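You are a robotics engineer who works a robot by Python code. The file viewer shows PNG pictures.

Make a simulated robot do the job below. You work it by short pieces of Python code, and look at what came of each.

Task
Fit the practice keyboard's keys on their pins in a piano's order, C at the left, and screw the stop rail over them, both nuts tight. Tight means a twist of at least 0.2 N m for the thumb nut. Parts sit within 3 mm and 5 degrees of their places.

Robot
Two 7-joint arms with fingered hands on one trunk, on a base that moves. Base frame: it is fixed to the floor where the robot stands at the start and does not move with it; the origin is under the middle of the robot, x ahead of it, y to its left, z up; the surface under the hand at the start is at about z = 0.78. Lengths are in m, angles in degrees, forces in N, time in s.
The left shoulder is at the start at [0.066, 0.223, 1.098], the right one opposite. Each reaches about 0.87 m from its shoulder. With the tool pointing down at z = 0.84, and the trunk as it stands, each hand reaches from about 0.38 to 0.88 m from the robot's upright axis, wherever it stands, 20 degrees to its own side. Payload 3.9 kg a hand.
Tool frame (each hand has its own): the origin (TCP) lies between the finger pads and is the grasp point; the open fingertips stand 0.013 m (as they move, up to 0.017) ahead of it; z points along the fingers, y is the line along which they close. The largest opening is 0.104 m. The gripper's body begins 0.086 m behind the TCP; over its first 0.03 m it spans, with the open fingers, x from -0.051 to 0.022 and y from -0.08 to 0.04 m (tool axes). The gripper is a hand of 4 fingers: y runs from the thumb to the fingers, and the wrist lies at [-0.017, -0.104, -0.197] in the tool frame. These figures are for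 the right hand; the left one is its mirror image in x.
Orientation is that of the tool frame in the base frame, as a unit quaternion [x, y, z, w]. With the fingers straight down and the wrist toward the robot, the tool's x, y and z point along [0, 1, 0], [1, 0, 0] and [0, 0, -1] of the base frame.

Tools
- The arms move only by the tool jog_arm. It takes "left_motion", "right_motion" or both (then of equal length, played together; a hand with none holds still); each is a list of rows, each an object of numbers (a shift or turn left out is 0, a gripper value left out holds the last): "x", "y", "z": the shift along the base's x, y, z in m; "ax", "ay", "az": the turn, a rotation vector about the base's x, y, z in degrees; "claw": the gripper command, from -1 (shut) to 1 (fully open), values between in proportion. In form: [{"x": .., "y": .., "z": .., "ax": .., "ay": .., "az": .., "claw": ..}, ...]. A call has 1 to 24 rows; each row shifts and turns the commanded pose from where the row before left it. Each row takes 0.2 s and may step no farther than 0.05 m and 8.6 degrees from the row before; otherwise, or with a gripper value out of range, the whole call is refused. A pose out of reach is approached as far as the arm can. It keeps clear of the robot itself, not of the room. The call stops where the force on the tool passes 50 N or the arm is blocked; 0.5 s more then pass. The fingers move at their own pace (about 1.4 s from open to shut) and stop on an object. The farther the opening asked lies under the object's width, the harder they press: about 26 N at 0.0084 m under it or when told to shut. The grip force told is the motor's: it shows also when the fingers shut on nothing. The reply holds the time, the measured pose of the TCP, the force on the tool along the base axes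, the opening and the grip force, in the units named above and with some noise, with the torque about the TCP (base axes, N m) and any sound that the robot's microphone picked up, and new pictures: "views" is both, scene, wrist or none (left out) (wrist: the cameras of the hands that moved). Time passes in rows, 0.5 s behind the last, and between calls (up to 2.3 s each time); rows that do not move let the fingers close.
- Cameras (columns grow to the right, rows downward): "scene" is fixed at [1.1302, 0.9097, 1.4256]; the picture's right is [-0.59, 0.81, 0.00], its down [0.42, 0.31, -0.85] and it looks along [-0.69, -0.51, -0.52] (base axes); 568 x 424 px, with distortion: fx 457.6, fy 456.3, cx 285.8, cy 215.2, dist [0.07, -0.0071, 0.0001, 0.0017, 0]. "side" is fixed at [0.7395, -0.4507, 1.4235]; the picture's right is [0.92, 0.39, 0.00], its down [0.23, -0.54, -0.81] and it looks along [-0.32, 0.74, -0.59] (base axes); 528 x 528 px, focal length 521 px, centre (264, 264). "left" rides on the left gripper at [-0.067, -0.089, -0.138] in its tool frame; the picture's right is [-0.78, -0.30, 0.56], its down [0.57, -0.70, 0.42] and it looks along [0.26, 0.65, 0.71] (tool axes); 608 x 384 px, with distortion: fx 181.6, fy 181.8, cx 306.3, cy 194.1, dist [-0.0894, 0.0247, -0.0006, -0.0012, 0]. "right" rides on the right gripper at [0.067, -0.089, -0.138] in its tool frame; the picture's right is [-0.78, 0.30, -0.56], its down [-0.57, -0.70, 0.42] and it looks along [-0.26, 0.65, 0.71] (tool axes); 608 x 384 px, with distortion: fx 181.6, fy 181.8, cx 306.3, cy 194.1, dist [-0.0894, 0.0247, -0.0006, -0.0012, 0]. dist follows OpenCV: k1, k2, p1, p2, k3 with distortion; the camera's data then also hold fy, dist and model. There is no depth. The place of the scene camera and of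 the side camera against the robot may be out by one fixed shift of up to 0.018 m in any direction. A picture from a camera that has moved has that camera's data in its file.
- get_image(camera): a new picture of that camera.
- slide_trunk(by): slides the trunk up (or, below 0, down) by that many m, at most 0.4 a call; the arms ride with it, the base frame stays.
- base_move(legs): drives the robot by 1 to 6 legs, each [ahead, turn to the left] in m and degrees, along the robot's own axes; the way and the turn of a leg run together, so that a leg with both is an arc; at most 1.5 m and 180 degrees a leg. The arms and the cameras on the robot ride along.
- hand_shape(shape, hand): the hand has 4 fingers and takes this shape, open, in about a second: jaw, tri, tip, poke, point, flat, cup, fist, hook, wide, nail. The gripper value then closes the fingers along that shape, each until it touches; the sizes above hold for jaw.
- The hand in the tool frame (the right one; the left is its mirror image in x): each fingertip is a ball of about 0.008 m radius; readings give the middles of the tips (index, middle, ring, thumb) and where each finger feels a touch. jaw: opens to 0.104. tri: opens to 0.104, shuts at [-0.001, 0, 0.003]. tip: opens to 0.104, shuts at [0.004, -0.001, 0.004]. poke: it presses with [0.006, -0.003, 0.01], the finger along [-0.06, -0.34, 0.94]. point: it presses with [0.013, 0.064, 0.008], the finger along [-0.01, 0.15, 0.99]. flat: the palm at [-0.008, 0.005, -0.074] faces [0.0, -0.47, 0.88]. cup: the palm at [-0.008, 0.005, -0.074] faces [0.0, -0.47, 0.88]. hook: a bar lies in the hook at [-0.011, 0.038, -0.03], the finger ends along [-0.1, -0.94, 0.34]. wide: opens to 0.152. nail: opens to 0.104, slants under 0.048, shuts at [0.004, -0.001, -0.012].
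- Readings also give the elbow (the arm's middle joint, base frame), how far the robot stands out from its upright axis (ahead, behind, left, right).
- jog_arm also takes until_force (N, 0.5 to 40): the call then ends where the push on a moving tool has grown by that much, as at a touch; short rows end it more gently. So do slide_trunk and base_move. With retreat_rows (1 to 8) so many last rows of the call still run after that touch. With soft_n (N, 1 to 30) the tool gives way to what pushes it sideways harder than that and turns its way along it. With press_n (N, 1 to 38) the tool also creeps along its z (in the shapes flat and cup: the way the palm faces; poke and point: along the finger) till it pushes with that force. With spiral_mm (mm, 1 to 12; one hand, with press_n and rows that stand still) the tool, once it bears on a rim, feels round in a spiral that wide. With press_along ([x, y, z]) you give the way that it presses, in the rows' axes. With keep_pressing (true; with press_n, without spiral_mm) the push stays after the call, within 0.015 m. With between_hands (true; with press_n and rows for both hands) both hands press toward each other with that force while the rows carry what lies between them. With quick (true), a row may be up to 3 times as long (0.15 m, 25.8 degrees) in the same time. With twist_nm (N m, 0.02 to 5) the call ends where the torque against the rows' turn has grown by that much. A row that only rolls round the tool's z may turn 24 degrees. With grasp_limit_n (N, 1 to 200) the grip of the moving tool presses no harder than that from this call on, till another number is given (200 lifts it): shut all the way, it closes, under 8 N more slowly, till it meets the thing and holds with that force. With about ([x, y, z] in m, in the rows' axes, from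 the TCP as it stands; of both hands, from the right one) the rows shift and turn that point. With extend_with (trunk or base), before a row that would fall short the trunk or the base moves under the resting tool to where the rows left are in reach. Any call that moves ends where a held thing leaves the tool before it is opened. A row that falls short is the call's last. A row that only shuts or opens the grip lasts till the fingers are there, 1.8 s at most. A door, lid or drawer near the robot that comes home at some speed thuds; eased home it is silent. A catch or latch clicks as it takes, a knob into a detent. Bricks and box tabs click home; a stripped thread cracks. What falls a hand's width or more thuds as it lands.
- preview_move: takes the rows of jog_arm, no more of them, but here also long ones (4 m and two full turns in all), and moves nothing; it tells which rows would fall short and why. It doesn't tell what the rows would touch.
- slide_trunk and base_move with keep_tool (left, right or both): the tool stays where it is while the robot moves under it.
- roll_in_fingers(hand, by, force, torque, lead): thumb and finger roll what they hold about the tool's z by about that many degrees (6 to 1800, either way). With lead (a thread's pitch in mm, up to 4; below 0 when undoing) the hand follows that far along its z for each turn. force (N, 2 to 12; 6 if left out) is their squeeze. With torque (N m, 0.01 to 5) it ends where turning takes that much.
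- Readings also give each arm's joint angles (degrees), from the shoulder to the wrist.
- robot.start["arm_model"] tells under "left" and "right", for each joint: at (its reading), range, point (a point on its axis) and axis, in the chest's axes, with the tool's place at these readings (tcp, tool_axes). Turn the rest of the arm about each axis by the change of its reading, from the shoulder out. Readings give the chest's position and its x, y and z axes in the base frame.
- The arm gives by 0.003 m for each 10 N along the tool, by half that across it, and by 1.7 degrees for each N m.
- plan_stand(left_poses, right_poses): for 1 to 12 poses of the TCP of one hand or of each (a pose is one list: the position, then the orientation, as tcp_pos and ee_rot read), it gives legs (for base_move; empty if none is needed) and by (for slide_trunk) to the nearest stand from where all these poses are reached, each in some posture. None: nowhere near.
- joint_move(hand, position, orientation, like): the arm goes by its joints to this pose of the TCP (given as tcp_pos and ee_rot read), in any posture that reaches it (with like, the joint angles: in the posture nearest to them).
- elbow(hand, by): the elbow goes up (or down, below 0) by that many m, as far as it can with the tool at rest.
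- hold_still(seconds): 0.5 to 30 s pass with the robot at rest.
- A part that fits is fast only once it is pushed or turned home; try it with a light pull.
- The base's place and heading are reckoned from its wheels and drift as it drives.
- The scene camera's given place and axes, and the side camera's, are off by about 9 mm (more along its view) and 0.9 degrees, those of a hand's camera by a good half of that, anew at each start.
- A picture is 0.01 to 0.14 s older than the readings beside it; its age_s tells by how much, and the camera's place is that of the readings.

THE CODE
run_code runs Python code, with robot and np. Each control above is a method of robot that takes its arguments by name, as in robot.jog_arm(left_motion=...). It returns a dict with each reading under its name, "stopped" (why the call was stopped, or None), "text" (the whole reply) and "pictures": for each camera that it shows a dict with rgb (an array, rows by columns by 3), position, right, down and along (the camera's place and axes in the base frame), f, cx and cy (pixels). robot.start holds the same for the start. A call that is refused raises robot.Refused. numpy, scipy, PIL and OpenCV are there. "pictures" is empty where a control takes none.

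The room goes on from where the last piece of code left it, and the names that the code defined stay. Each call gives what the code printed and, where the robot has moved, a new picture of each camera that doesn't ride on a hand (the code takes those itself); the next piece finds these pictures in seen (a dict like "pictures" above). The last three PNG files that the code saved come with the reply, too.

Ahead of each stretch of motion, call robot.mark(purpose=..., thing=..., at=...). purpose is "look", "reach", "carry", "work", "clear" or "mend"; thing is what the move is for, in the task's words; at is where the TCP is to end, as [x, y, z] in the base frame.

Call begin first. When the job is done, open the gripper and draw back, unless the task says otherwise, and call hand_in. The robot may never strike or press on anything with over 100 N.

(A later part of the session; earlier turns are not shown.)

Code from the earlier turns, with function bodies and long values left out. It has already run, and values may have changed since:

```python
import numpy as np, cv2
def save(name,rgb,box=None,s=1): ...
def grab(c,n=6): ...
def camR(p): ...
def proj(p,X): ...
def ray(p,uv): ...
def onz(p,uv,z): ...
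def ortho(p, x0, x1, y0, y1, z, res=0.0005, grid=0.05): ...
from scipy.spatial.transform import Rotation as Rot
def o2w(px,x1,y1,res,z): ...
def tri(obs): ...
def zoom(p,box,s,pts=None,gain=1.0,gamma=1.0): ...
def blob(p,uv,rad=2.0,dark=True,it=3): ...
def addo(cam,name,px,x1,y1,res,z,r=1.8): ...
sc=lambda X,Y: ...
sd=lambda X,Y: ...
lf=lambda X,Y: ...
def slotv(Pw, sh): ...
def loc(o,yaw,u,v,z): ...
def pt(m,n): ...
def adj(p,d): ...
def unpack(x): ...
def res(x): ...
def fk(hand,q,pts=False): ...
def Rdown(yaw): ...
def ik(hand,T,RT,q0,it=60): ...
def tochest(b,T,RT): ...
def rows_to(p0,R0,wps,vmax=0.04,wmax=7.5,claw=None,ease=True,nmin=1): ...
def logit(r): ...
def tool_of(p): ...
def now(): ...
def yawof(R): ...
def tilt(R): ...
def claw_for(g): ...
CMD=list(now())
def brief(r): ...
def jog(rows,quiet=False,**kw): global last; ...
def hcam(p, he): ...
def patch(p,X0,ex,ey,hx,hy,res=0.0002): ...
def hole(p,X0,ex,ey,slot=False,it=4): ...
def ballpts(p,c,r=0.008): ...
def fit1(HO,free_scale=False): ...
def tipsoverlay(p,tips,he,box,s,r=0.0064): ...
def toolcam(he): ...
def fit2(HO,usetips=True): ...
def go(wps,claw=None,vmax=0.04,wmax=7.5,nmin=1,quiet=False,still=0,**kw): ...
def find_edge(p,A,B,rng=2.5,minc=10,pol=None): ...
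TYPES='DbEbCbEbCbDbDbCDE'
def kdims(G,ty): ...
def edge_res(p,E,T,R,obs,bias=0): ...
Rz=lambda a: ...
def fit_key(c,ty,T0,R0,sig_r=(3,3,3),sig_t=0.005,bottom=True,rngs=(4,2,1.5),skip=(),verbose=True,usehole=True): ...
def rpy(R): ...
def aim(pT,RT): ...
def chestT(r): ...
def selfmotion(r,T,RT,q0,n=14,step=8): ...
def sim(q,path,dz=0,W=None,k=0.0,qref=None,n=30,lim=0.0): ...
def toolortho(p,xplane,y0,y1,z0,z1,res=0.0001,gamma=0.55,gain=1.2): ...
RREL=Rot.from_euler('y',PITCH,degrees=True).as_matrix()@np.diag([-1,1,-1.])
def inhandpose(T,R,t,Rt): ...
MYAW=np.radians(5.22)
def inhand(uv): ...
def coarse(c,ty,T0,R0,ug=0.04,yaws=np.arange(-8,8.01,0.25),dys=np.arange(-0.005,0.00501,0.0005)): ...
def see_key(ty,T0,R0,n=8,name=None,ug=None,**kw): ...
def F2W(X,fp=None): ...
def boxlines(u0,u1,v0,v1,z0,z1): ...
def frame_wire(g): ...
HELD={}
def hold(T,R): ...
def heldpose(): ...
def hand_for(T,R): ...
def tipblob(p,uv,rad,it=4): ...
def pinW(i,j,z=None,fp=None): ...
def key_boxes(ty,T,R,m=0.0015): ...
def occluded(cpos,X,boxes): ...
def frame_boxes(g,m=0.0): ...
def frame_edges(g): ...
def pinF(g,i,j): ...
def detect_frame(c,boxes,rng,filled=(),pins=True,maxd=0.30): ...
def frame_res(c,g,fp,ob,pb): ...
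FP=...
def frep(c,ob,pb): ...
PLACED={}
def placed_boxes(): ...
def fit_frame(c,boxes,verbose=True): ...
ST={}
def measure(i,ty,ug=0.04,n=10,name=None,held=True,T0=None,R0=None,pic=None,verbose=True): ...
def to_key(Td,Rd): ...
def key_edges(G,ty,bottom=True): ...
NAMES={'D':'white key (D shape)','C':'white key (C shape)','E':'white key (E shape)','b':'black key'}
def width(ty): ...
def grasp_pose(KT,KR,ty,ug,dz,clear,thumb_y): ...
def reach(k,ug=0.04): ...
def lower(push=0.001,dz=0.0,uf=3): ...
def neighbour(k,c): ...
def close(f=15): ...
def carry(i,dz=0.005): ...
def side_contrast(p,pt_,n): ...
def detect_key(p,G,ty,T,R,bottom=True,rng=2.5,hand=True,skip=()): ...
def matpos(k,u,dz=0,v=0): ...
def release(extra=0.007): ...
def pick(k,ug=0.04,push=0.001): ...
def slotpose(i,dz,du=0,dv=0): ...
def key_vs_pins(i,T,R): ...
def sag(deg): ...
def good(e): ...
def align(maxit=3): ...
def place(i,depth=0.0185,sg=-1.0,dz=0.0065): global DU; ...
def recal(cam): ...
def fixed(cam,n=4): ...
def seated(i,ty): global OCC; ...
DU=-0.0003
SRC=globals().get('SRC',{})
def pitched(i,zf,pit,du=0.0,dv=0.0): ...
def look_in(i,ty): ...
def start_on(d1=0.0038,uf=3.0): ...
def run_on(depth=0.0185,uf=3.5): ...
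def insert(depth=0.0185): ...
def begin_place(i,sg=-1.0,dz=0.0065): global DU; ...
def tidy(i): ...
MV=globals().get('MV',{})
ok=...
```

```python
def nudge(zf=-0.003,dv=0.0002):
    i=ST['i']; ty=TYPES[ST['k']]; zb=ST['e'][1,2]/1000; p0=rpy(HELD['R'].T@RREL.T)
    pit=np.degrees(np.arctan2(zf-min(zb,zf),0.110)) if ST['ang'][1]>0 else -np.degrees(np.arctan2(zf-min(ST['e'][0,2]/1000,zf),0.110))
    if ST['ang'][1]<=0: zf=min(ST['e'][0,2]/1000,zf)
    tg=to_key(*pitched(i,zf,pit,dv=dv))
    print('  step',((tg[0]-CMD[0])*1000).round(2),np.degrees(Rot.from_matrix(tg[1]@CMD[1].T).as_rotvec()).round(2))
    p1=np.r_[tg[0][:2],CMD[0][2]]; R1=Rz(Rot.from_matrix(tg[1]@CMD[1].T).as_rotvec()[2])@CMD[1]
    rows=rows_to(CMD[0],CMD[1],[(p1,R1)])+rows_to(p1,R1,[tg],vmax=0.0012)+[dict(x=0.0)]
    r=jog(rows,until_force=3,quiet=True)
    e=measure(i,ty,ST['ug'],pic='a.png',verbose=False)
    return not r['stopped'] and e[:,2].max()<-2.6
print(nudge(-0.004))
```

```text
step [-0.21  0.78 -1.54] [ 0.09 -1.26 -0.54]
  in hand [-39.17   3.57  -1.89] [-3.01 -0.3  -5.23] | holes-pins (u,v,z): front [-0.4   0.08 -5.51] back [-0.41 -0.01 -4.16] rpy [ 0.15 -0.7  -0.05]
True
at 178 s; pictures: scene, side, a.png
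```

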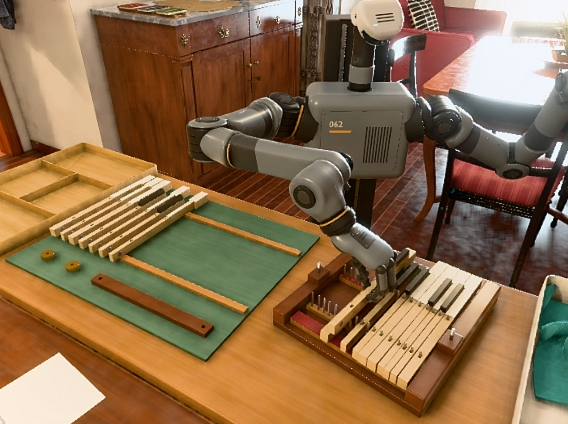

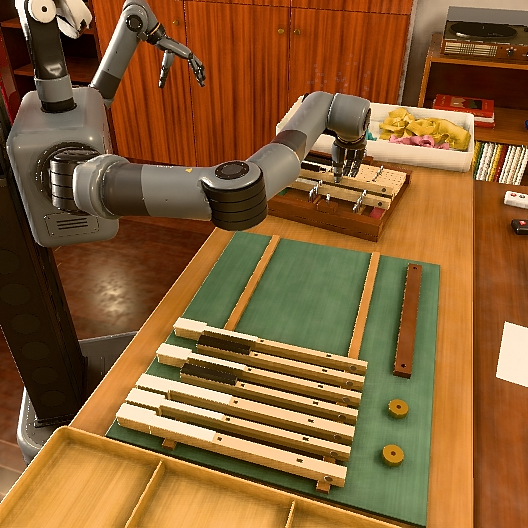

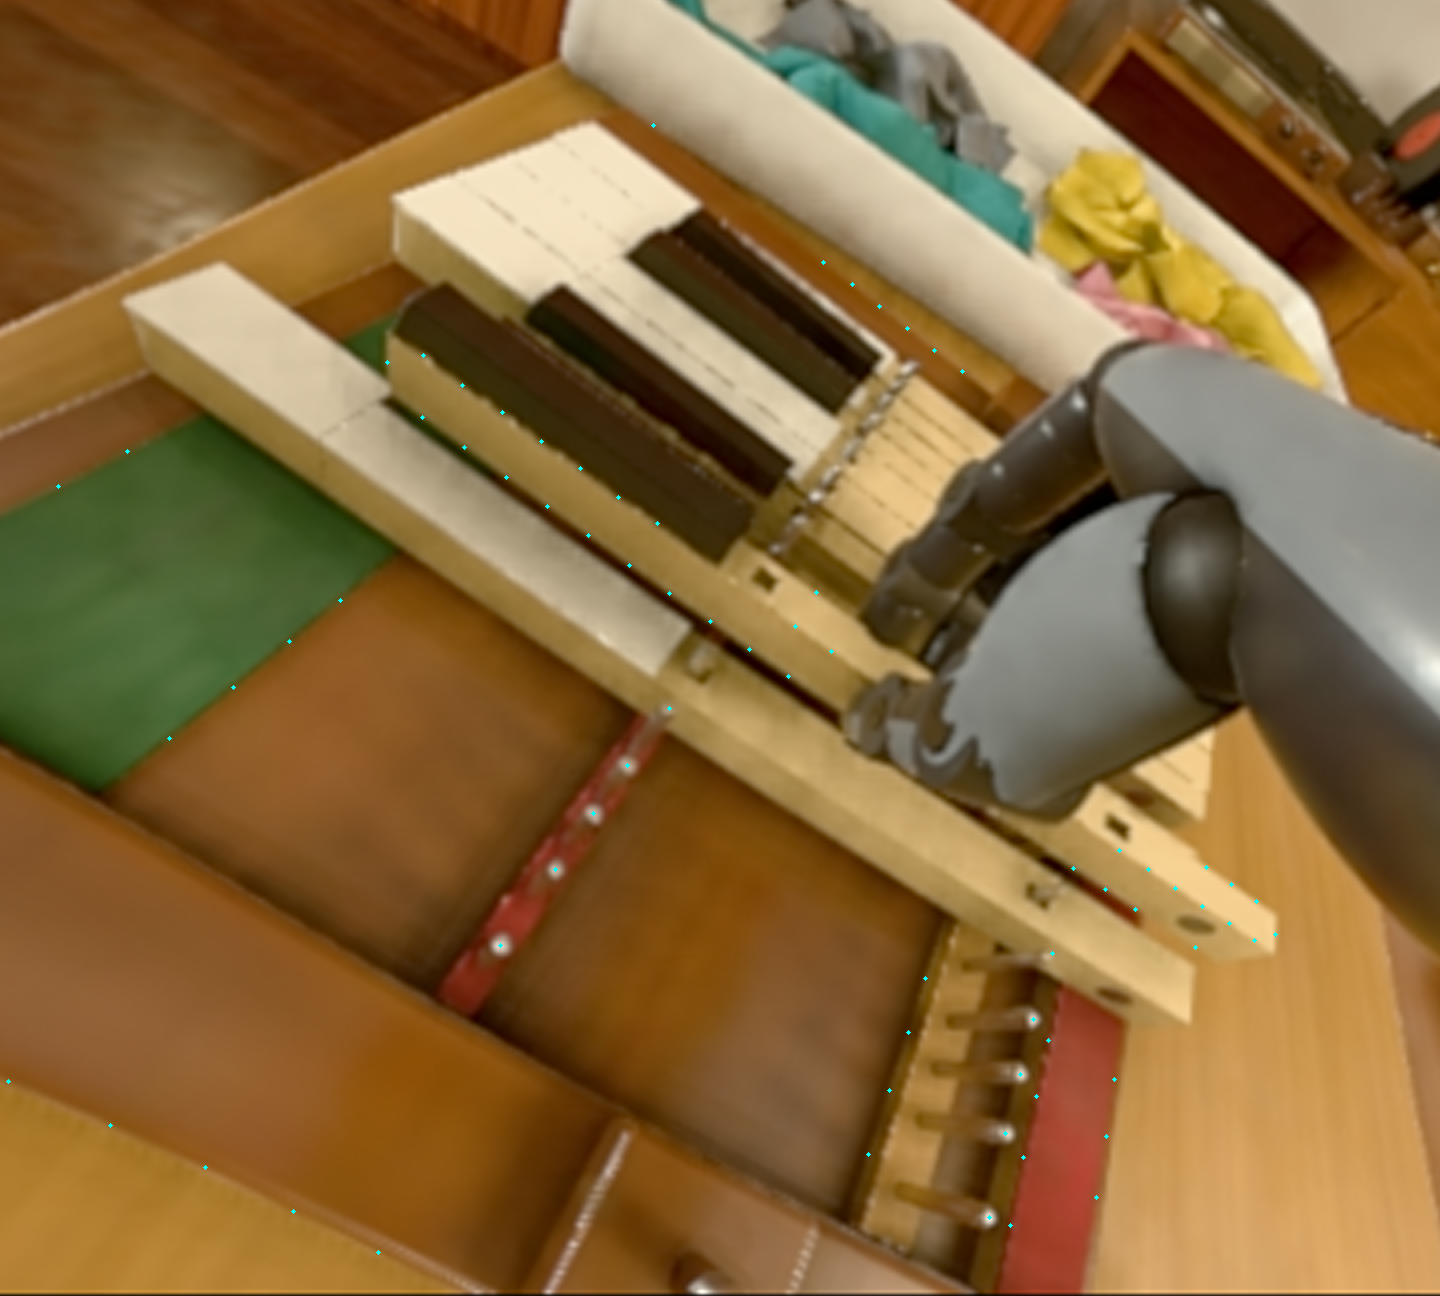

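```python
ok=run_on(0.0170); print(ok)
if ok: print(release()); tidy(10)
```

```text
inserted: front [ -0.    0.5 -17.5] back [ -0.   -0.2 -16.9] shift in hand [0.1 0.2 0.1] [-0.4  0.3 -0.2] n 23 F [-1.1, 0.1, -0.3] 
True
  after release: front [ -0.4   0.2 -32.3] back [ -0.4   0.6 -32.3] [0.  0.  0.2] n 7 NOT seen seated
False
Traceback (most recent call last):
  File "code87", line 2, in <module>
    if ok: print(release()); tidy(10)
                             ~~~~^^^^
  File "code84", line 2, in tidy
    ty,T,R=PLACED[i]
           ~~~~~~^^^
KeyError: 10
at 181 s; pictures: scene, side, a.png, b.png
```

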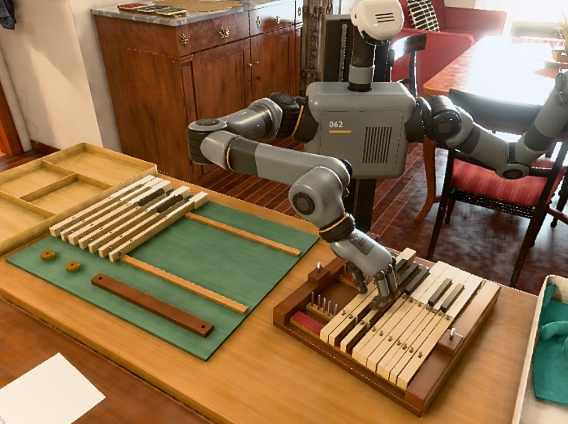

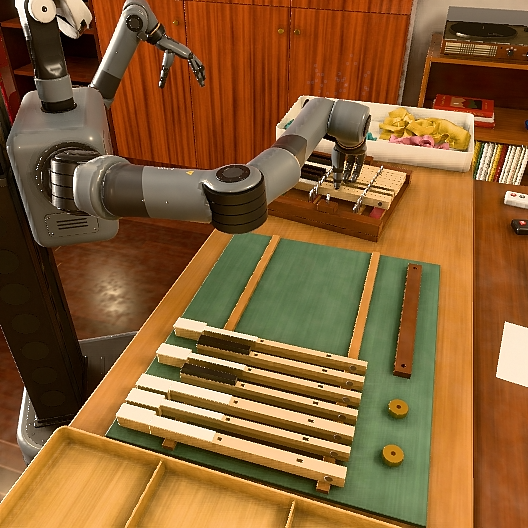

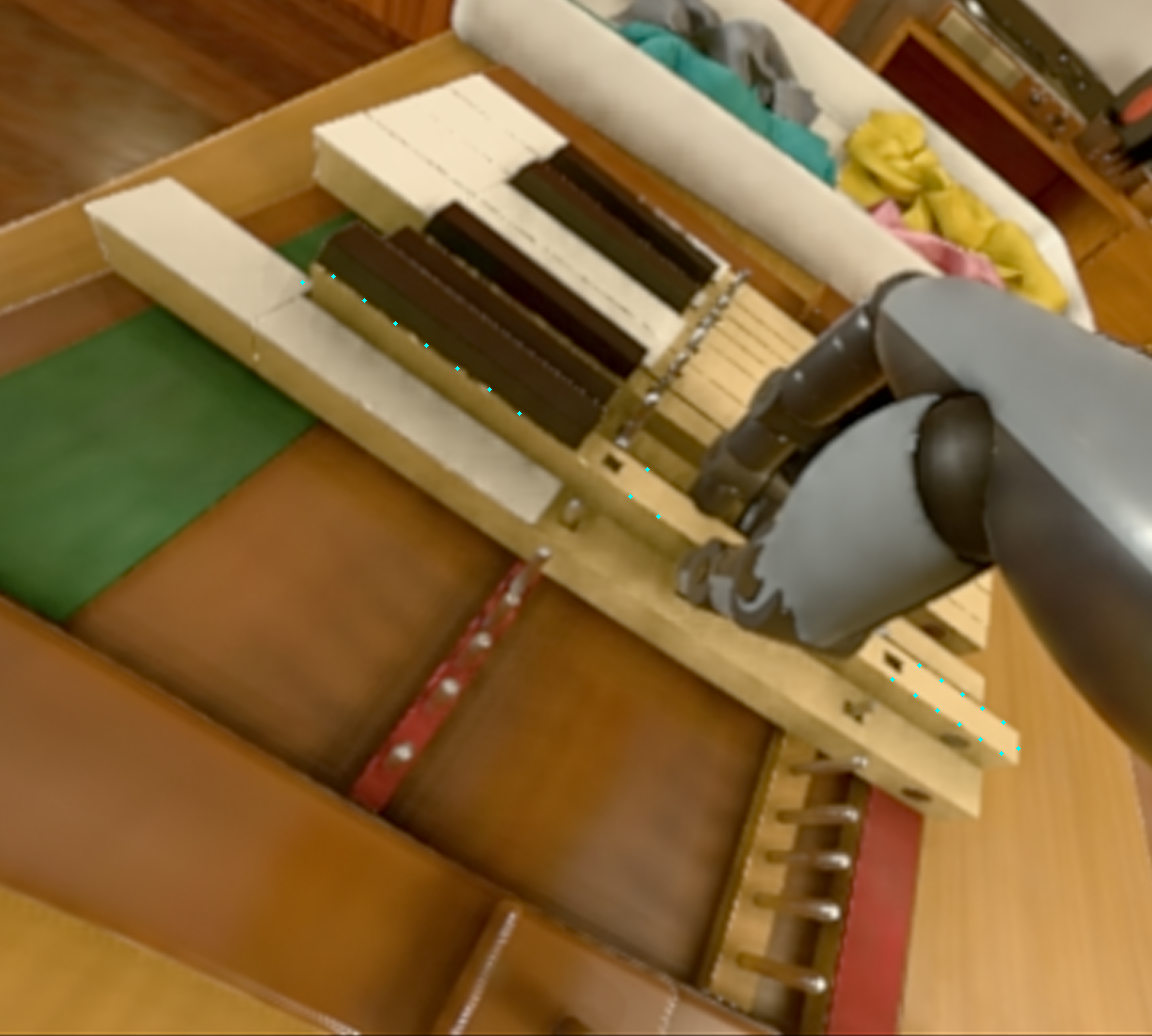

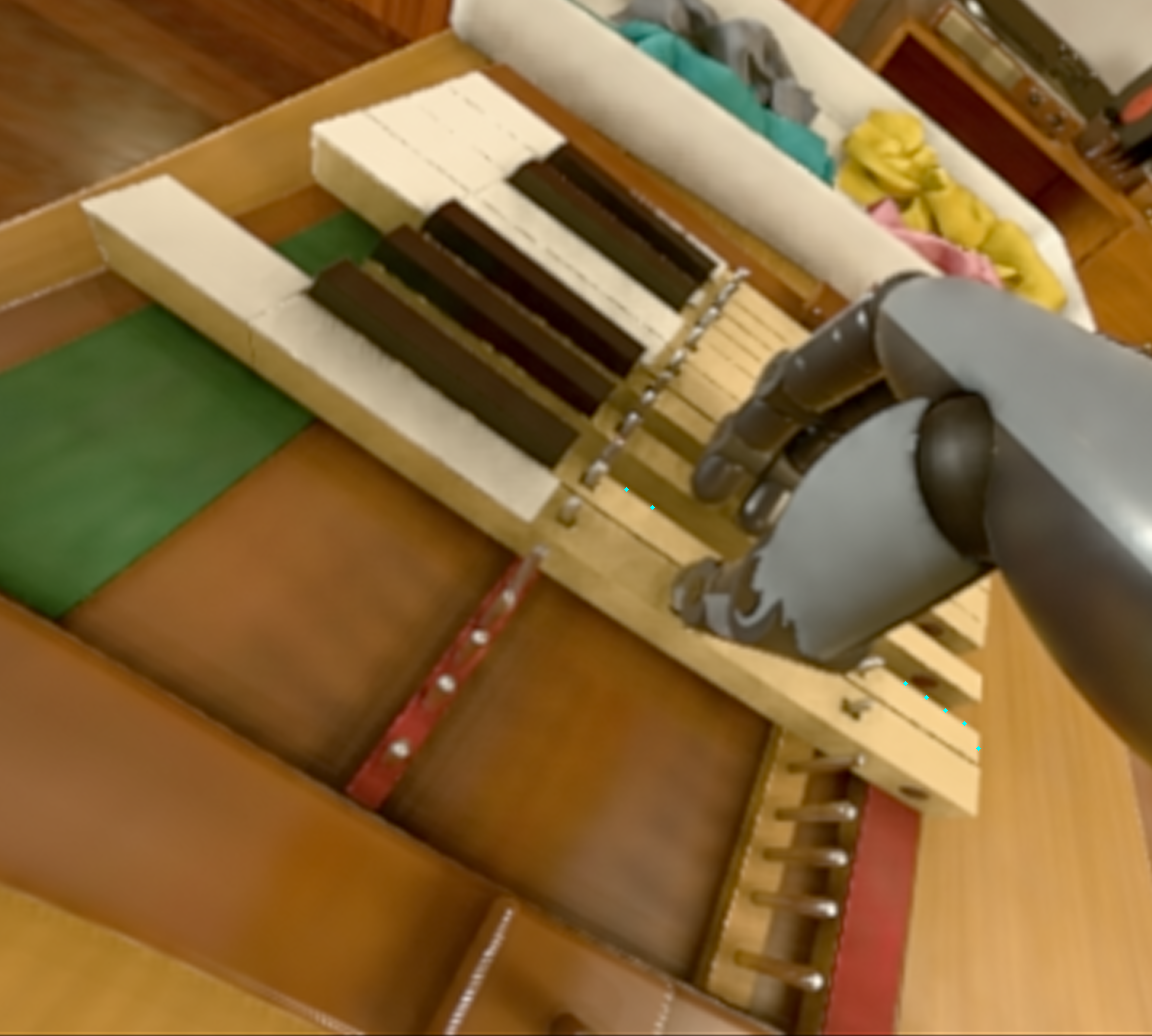

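```python
PLACED[10]=('b',)+tuple(slotpose(10,-0.0323,du=-DU))
SRC['p2']='''
def tidy(i):
    if i in PLACED and abs(rpy(Rz(FP[2]).T@PLACED[i][2])[0])>1.5: PLACED[i]=(PLACED[i][0],)+tuple(slotpose(i,-0.0323,du=-DU))
def good(e):
    m=e[:,:2].mean(0); return abs(e[0,1]-e[1,1])<=1.2 and abs(m[1])<=1.0 and abs(m[0])<=1.1 and abs(ST['ang'][0])<1.5 and abs(ST['ang'][1])<0.9
def start_on(d1=0.0036,uf=3.0):
    i=ST['i']; ty=TYPES[ST['k']]; e=ST['e']; z0=e[:,2].mean()/1000; p0=ST['ang'][1]
    robot.mark(purpose='carry',thing=NAMES[ty]+' onto its pins',at=[float(v) for v in now()[0]-[0,0,z0+0.018]])
    f=ST['ug']/0.110; m=e[0,:2]*(1-f)+e[1,:2]*f-[0,0.15]
    d=Rz(FP[2])@np.r_[-m/1000*0.75,0]; n=int(np.ceil((z0+d1)/0.0016))
    rows=[dict(z=-float((z0+d1)/n)) for _ in range(n)]; rows[0].update(x=float(d[0]),y=float(d[1]),az=float(-0.6*ST['ang'][2]))
    r=jog(rows+[dict(x=0.0)],until_force=uf,quiet=True)
    e=measure(i,ty,ST['ug'],pic='a.png',verbose=False)
    return not r['stopped'] and e[:,2].max()<-2.2 and abs(ST['ang'][1]-p0)<0.75
def place(i,depth=0.017,sg=-1.0,dz=0.0068):
    if not begin_place(i,sg,dz): return False
    return finish(depth)
def finish(depth=0.017):
    if not run_on(depth): print('  did not run on'); return False
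    ok=release(); tidy(ST['i']); return ok
'''
exec(SRC['p2'],globals())
ok=pick(10,0.04,push=0.0006); print(ok); MV[10]=ST['c']
```

```text
t 185.0 tcp [0.5371 0.1164 0.8264] yaw 97.88 tilt [-0.46  5.95] | cmd-meas [ 0.8 -0.8  0.1] F [-0.4, 0.1, 0.0] T [-0.01, 0.0, 0.01] gap 0.0116 grip 0.1 stop None
   right_fingertips: [[0.0085, 0.0148, 0.0035], [-0.0106, 0.0143, 0.0037], [-0.0308, 0.0145, 0.0002], [-0.0006, -0.015, 0.0028]]
   right_joint angles: [57.2, 122.1, -70.0, 95.9, 152.5, -77.2, -79.4]
   right joints allow a turn about the tool's z of: [70.0, -70.0]
  fit n 51 med 0.03 sd mm [0.12 0.08 0.12] deg [0.21 0.06 0.04] {'woodL': (7, -0.01), 'tailL': (9, 0.05), 'headL': (5, -0.04), 'woodR': (7, -0.02), 'rear': (1, 0.01), 'front': (2, -0.0), 'plate': (1, -0.03), 'bot': (15, 0.02), 'both': (4, -0.01)} [array([ 0.1 , -0.06])]
  key [0.499  0.1121 0.8148] rpy [-0.26  0.02  5.26] in hand [-38.35   0.9  -11.52] [-0.63  0.04 -2.62]
  to go (mm) [  1.03  -0.28 -10.14] key vs mat model [0.3 0.5 0.2]
t 186.0 tcp [0.5384 0.1164 0.8149] yaw 98.33 tilt [-0.98  5.72] | cmd-meas [ 0.4 -0.5  1.4] F [0.7, -1.2, 0.3] T [-0.02, 0.01, 0.0] gap 0.0116 grip 0.0 stop None
   right_fingertips: [[0.0085, 0.0148, 0.0035], [-0.0106, 0.0143, 0.0037], [-0.0308, 0.0145, 0.0002], [-0.0006, -0.015, 0.0028]]
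   right_joint angles: [56.6, 121.2, -70.6, 95.8, 151.9, -76.1, -80.4]
   right joints allow a turn about the tool's z of: [70.0, -70.0]
  fit n 49 med 0.04 sd mm [0.12 0.09 0.11] deg [0.26 0.06 0.04] {'woodL': (6, 0.01), 'tailL': (9, 0.07), 'headL': (5, -0.04), 'woodR': (7, -0.01), 'rear': (1, 0.01), 'front': (2, -0.0), 'plate': (1, -0.04), 'bot': (14, -0.0), 'both': (4, -0.04)} [array([ 0.1 , -0.01])]
  key [0.4981 0.113  0.8145] rpy [-1.81  0.09  5.25] in hand [-40.38   2.48  -0.24] [-1.68  0.29 -3.09]
  thumb centre: depth 4.2, off the face 9.3 mm
t 187.2 tcp [0.5384 0.1166 0.8148] yaw 98.34 tilt [-0.98  5.69] | cmd-meas [ 0.5 -0.6  1.5] F [0.9, -0.4, -0.7] T [-0.01, 0.02, 0.05] gap 0.0035 grip 14.7 stop None
   right_mean force: [0.23, 0.22, 0.32]
   right_fingertips: [[0.0086, 0.0107, 0.0053], [-0.0114, 0.0087, 0.0038], [-0.0301, 0.007, 0.0013], [-0.0003, -0.011, 0.0029]]
   right_touch: [[0.008, 0.0058, 0.005], [-0.0102, 0.0028, 0.0028], [-0.0292, 0.0009, 0.0011], [-0.0007, -0.0059, 0.0024]]
   right_joint angles: [56.6, 121.2, -70.6, 95.8, 151.9, -76.1, -80.4]
   right joints allow a turn about the tool's z of: [70.0, -70.0]
  fit n 51 med 0.04 sd mm [0.18 0.09 0.11] deg [0.26 0.07 0.05] {'woodL': (6, 0.0), 'tailL': (9, 0.08), 'headL': (5, -0.07), 'woodR': (8, -0.03), 'rear': (1, 0.01), 'front': (2, -0.0), 'plate': (1, -0.08), 'bot': (15, 0.02), 'both': (4, -0.01)} [array([0.23, 0.07])]
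  key [0.4978 0.1164 0.8148] rpy [-2.84  0.04  1.76] in hand [-40.12   5.7    0.1 ] [-2.73  0.28 -6.58]
  tips in key frame [[30.9, 9.7, -5.3], [51.1, 10.0, -5.8], [70.0, 10.4, -5.1], [42.4, -10.9, -4.8]]
True
at 187 s; pictures: scene, side, a.png
```

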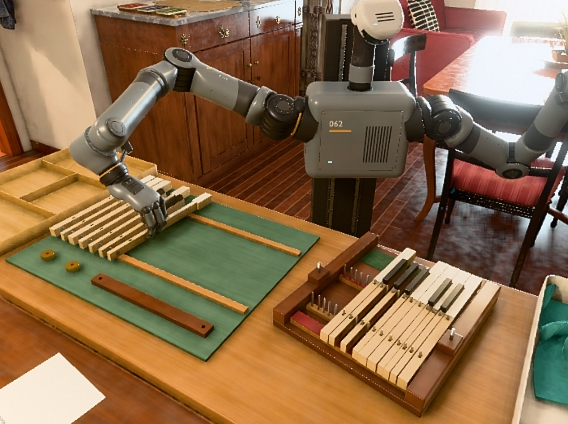

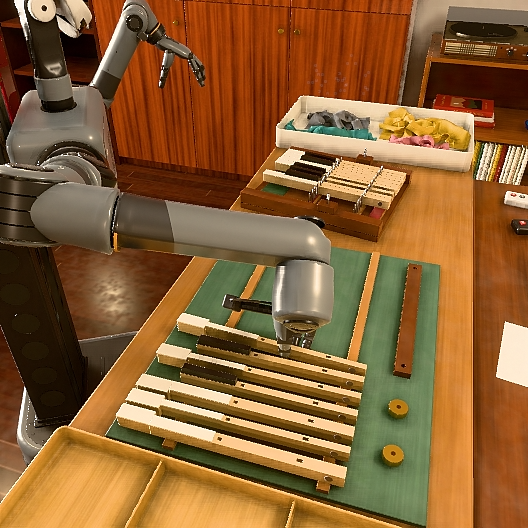

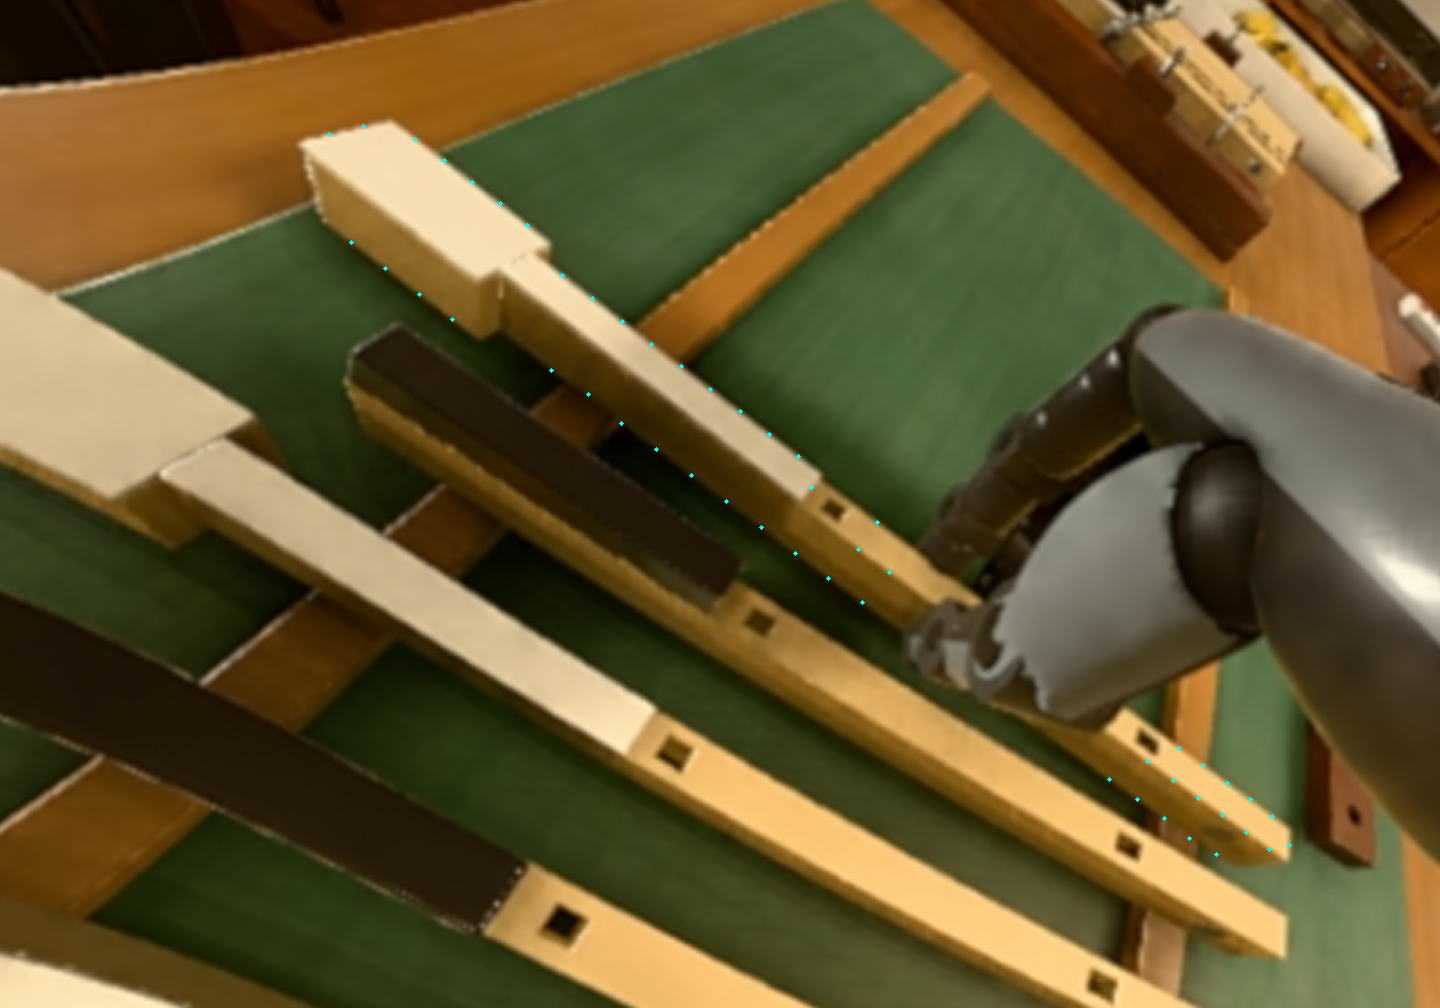

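```python
ok=place(7,depth=0.016,sg=-1.1,dz=0.007); print(ok)
```

```text
t 192.1 tcp [0.4753 0.6877 0.8647] yaw 92.12 tilt [2.77 6.34] | cmd-meas [-0.2 -0.1  0.5] F [-0.1, -0.1, -0.7] T [0.03, 0.03, 0.04] gap 0.0034 grip 15.2 stop None
   right_fingertips: [[0.0086, 0.0107, 0.0053], [-0.0114, 0.0087, 0.0038], [-0.0301, 0.007, 0.0013], [-0.0003, -0.011, 0.0029]]
   right_touch: [[0.0079, 0.0053, 0.0047], [-0.0102, 0.0043, 0.0031], [-0.0286, 0.0013, 0.0], [0.0003, -0.0053, 0.0026]]
   right_joint angles: [84.7, 48.4, -66.0, 82.5, 102.9, -57.6, -5.0]
   right joints allow a turn about the tool's z of: [140.0, -50.0]
  fit n 50 med 0.06 sd mm [0.16 0.1  0.11] deg [0.29 0.06 0.05] {'woodL': (6, -0.01), 'tailL': (9, 0.22), 'headL': (4, -0.12), 'woodR': (8, -0.05), 'rear': (1, -0.01), 'front': (2, -0.02), 'plate': (1, -0.05), 'bot': (15, 0.01), 'both': (4, -0.05)} [array([0.19, 0.2 ])]
  frame: edges 19 pins 10 cam corr [-0.21 -0.52 -2.23] [ 0.12 -0.02  0.01] sd [0.27 0.25 0.19] med px 0.09
  in hand [-39.76   5.79  -0.37] [-2.55 -0.39 -6.9 ] | holes-pins (u,v,z): front [ 1.01 -0.6   5.13] back [ 1.01 -1.67  4.75] rpy [ 0.53  0.2  -0.56]
  in hand [-39.77   5.74  -0.4 ] [-2.28 -0.38 -6.89] | holes-pins (u,v,z): front [-1.36  0.    2.95] back [-1.36  0.08  2.46] rpy [0.11 0.25 0.04]
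  in hand [-39.76   5.71  -0.58] [-2.6  -0.28 -6.64] | holes-pins (u,v,z): front [ 0.46 -0.46  1.39] back [0.46 0.02 0.75] rpy [-0.19  0.33  0.25]
  in hand [-39.7   5.7  -0.5] [-2.46 -0.1  -6.61] | holes-pins (u,v,z): front [ 1.07  0.2  -3.86] back [ 1.07  0.73 -4.88] rpy [-0.1   0.53  0.28]
  inserted: front [ -0.6  -0.2 -15.1] back [ -0.6   0.1 -15.8] shift in hand [-0.1  0.1 -0.1] [-1.4 -0.1 -0.1] n 30 F [0.2, -1.1, 0.1] 
  after release: front [  0.2   0.  -32. ] back [  0.2   0.  -31.7] [-1.3 -0.2  0. ] n 35 SEATED
True
at 197 s; pictures: scene, side, a.png, b.png
```

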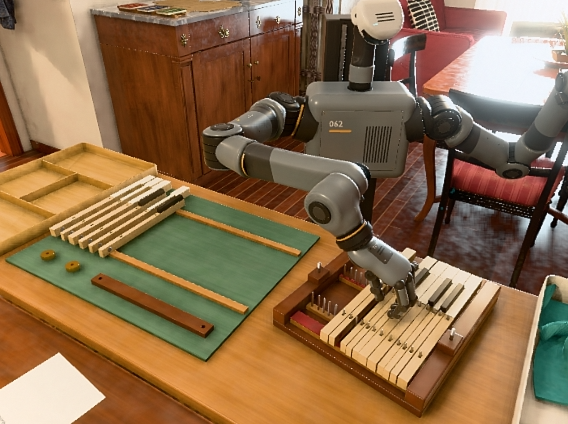

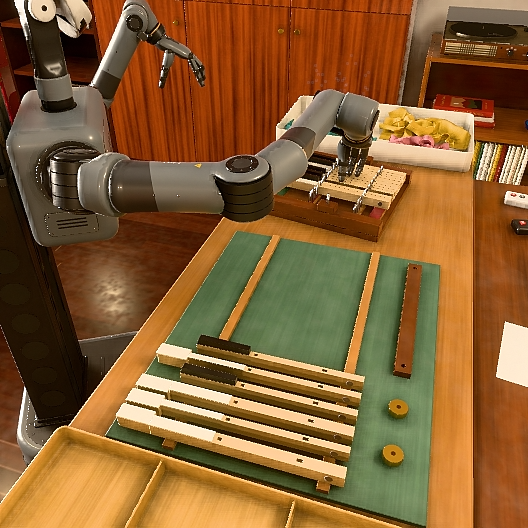

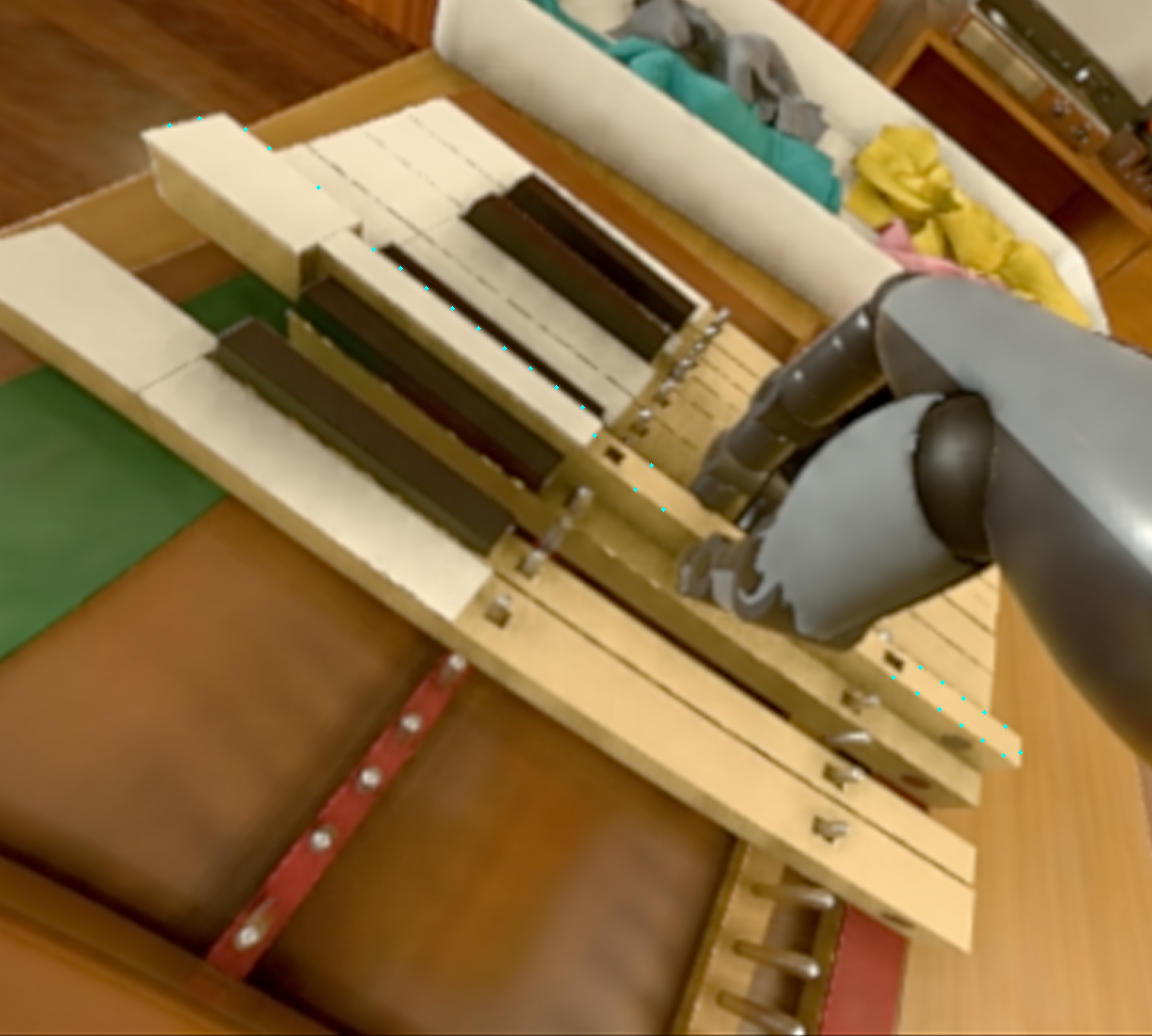

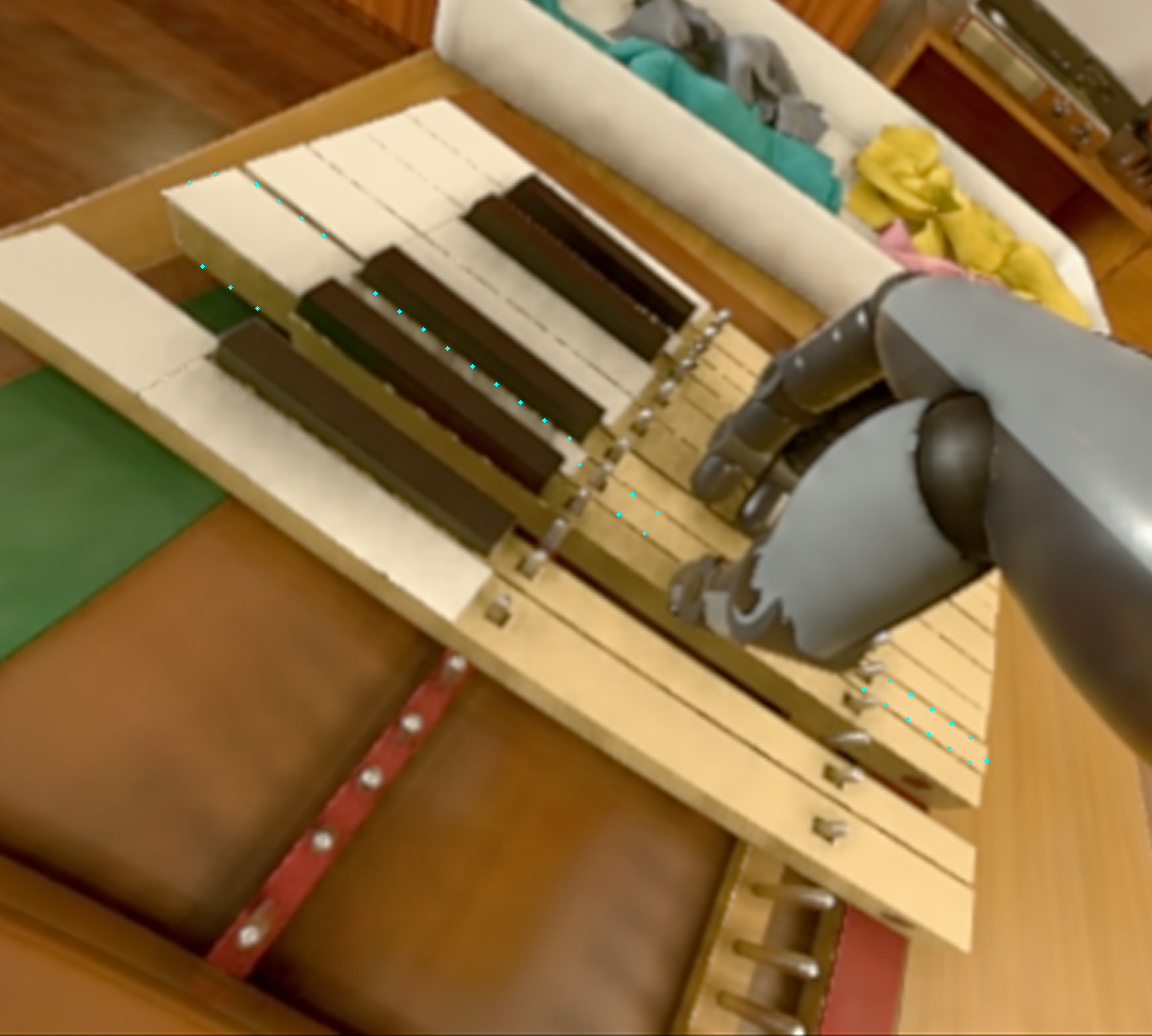

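```python
def reach_rows(k,ug=0.04):
    ty=TYPES[k]; g=width(ty)+0.002; ty_=-(g/2+0.0091)
    pT,RT=grasp_pose(matpos(k,0),Rz(MYAW),ty,ug,0.0105,0.0004,ty_)
    p0,R0=CMD[0].copy(),CMD[1].copy(); zs=0.886
    W=[(np.array([p0[0],p0[1]-0.001,max(p0[2]+0.01,0.866)]),R0),(np.array([p0[0],p0[1]-0.02,zs]),R0)]
    if p0[1]>0.56: W.append((np.array([0.472,0.52,zs]),Rot.from_matrix([R0,RT]).mean().as_matrix()))
    W+=[(pT+[0,0.035,0.04],RT),(pT+[0,0.002,0.016],RT),(pT-[0,0,0.0105],RT)]
    return rows_to(p0,R0,W,vmax=0.08)
for k,ug in [(11,0.04),(13,0.02),(14,0.04),(15,0.04),(16,0.02)]:
    rows=[]; 
    ty=TYPES[k]; g=width(ty)+0.002
    rr=reach_rows(k,ug)
    r=robot.preview_move(right_motion=rr); print(k,len(rr),r['text'][:600])
print([ (j['range']) for j in robot.start['arm_model']['right']['joints']] if 'joints' in robot.start['arm_model']['right'] else robot.start['arm_model']['right'])
```

```text
11 16 every row is in reach
right fingertips at the last pose, as now bent (base frame): [[0.531, 0.1, 0.813], [0.55, 0.101, 0.811], [0.57, 0.106, 0.812], [0.544, 0.067, 0.813]]
13 18 every row is in reach
right fingertips at the last pose, as now bent (base frame): [[0.517, 0.034, 0.813], [0.536, 0.035, 0.811], [0.556, 0.04, 0.812], [0.53, 0.001, 0.813]]
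14 18 every row is in reach
right fingertips at the last pose, as now bent (base frame): [[0.539, 0.004, 0.813], [0.558, 0.005, 0.811], [0.578, 0.01, 0.812], [0.552, -0.029, 0.813]]
15 19 every row is in reach
right fingertips at the last pose, as now bent (base frame): [[0.542, -0.028, 0.813], [0.561, -0.027, 0.811], [0.581, -0.022, 0.812], [0.555, -0.061, 0.813]]
16 20 every row is in reach
right fingertips at the last pose, as now bent (base frame): [[0.525, -0.061, 0.812], [0.544, -0.061, 0.81], [0.564, -0.056, 0.811], [0.538, -0.095, 0.812]]
{'at': [78.26, 34.76, -48.05, 119.25, 55.98, -112.62, 83.39], 'range': [[-66.0, 170.0], [-23.0, 147.0], [-147.0, 147.0], [2.0, 144.0], [-164.0, 164.0], [-115.0, 115.0], [-172.0, 172.0]], 'point': [[0.0699, -0.1537, 0.0001], [0.09, -0.2184, 0.0157], [0.1709, -0.2484, 0.0073], [0.3705, -0.2928, -0.001], [0.384, -0.1893, 0.0424], [0.3991, 0.016, 0.1654], [0.4322, 0.016, 0.1215]], 'axis': [[0.0, -0.9554, 0.2954], [-0.2034, -0.2892, -0.9354], [0.9334, -0.3457, -0.0961], [-0.0463, -0.3816, 0.9232], [-0.1456, 0.9169, 0.3717], [0.7932, -0.1163, 0.5978], [0.6019, -0.0001, -0.7986]], 'slides': [False, False, False, False, False, False, False], 'tcp': [0.5036, 0.0328, -0.0311], 'tool_axes': [[0.001, 1.0, 0.0006], [1.0, -0.001, 0.0], [0.0, 0.0006, -1.0]]}
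at 197 s; pictures: scene, side
```

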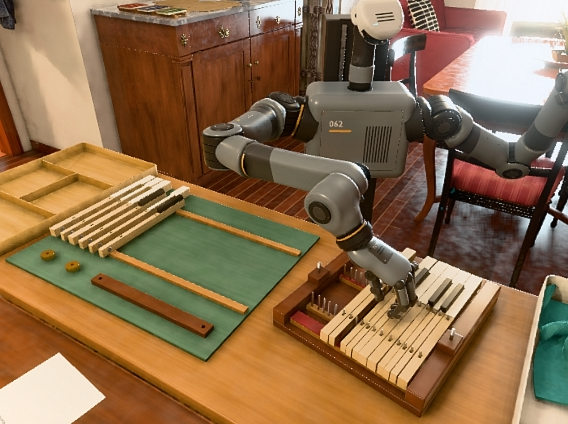

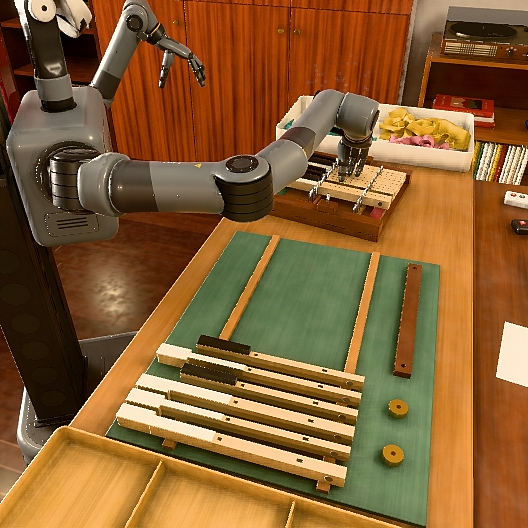

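```python
ok=pick(11,0.04,push=0.0006); print(ok); MV[11]=ST['c']
```

```text
t 201.2 tcp [0.5416 0.0832 0.8255] yaw 98.03 tilt [-0.87  5.68] | cmd-meas [-0.9  0.6  1. ] F [-0.2, -0.3, -0.1] T [0.0, -0.02, -0.02] gap 0.0126 grip 0.1 stop None
   right_fingertips: [[0.0083, 0.0132, 0.0038], [-0.0104, 0.0141, 0.0042], [-0.0309, 0.0145, 0.0008], [0.0003, -0.0145, 0.0032]]
   right_joint angles: [56.5, 122.3, -71.5, 91.3, 153.1, -80.4, -83.7]
   right joints allow a turn about the tool's z of: [70.0, -60.0]
  fit n 36 med 0.05 sd mm [0.23 0.14 0.25] deg [0.22 0.13 0.08] {'woodL': (6, 0.04), 'woodR': (7, -0.04), 'rear': (1, 0.01), 'bside': (7, 0.06), 'bot': (14, -0.01), 'bfront': (1, -0.0)} [array([ 0.06, -0.23])]
  key [0.5017 0.0795 0.814 ] rpy [-0.29 -0.04  5.24] in hand [-40.11   1.87 -11.3 ] [-0.23  0.22 -2.79]
  to go (mm) [ -0.7   -0.65 -10.09] key vs mat model [ 0.1 -0.3 -0.6]
t 202.1 tcp [0.5406 0.0832 0.8162] yaw 98.44 tilt [-0.51  6.01] | cmd-meas [-0.6  0.5  0.2] F [0.5, -1.1, 0.4] T [0.0, 0.02, -0.01] gap 0.0126 grip 0.0 stop None
   right_fingertips: [[0.0083, 0.0132, 0.0038], [-0.0104, 0.0141, 0.0042], [-0.0309, 0.0145, 0.0008], [0.0003, -0.0145, 0.0032]]
   right_joint angles: [56.0, 121.6, -72.4, 91.0, 153.6, -79.8, -85.2]
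   right joints allow a turn about the tool's z of: [70.0, -70.0]
  fit n 38 med 0.07 sd mm [0.22 0.15 0.24] deg [0.25 0.13 0.08] {'woodL': (6, 0.12), 'woodR': (8, -0.05), 'rear': (1, 0.02), 'bside': (7, 0.07), 'bot': (15, -0.01), 'bfront': (1, 0.01)} [array([ 0.05, -0.13])]
  key [0.5016 0.0799 0.8147] rpy [-1.02 -0.11  5.05] in hand [-39.06   2.39  -1.55] [-1.4  -0.15 -3.39]
  thumb centre: depth 3.5, off the face 8.3 mm
t 203.2 tcp [0.5406 0.0833 0.8161] yaw 98.41 tilt [-0.53  6.02] | cmd-meas [-0.6  0.5  0.3] F [-0.8, -0.6, 0.2] T [0.01, 0.03, 0.02] gap 0.0031 grip 15.0 stop None
   right_mean force: [0.0, -0.05, 0.33]
   right_fingertips: [[0.0078, 0.0125, 0.0041], [-0.0109, 0.0105, 0.0046], [-0.03, 0.0089, -0.0004], [0.0, -0.0106, 0.0027]]
   right_touch: [[0.0081, 0.0066, 0.0042], [-0.0116, 0.0053, 0.0041], [-0.0305, 0.0031, -0.0005], [-0.0005, -0.0048, 0.0023]]
   right_joint angles: [56.0, 121.6, -72.4, 91.0, 153.6, -79.8, -85.1]
   right joints allow a turn about the tool's z of: [70.0, -70.0]
  fit n 37 med 0.07 sd mm [0.2  0.15 0.23] deg [0.29 0.12 0.08] {'woodL': (6, 0.06), 'woodR': (8, -0.1), 'rear': (1, 0.0), 'bside': (7, 0.21), 'bot': (14, -0.02), 'bfront': (1, 0.03)} [array([-0.01,  0.07])]
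  key [0.501  0.0835 0.8139] rpy [-1.58 -0.44  2.33] in hand [-39.18   6.04  -2.28] [-1.93 -0.51 -6.07]
  tips in key frame [[30.8, 10.7, -2.3], [49.4, 10.7, -4.9], [69.0, 11.1, -2.1], [41.1, -11.5, -2.6]]
True
at 203 s; pictures: scene, side, a.png
```

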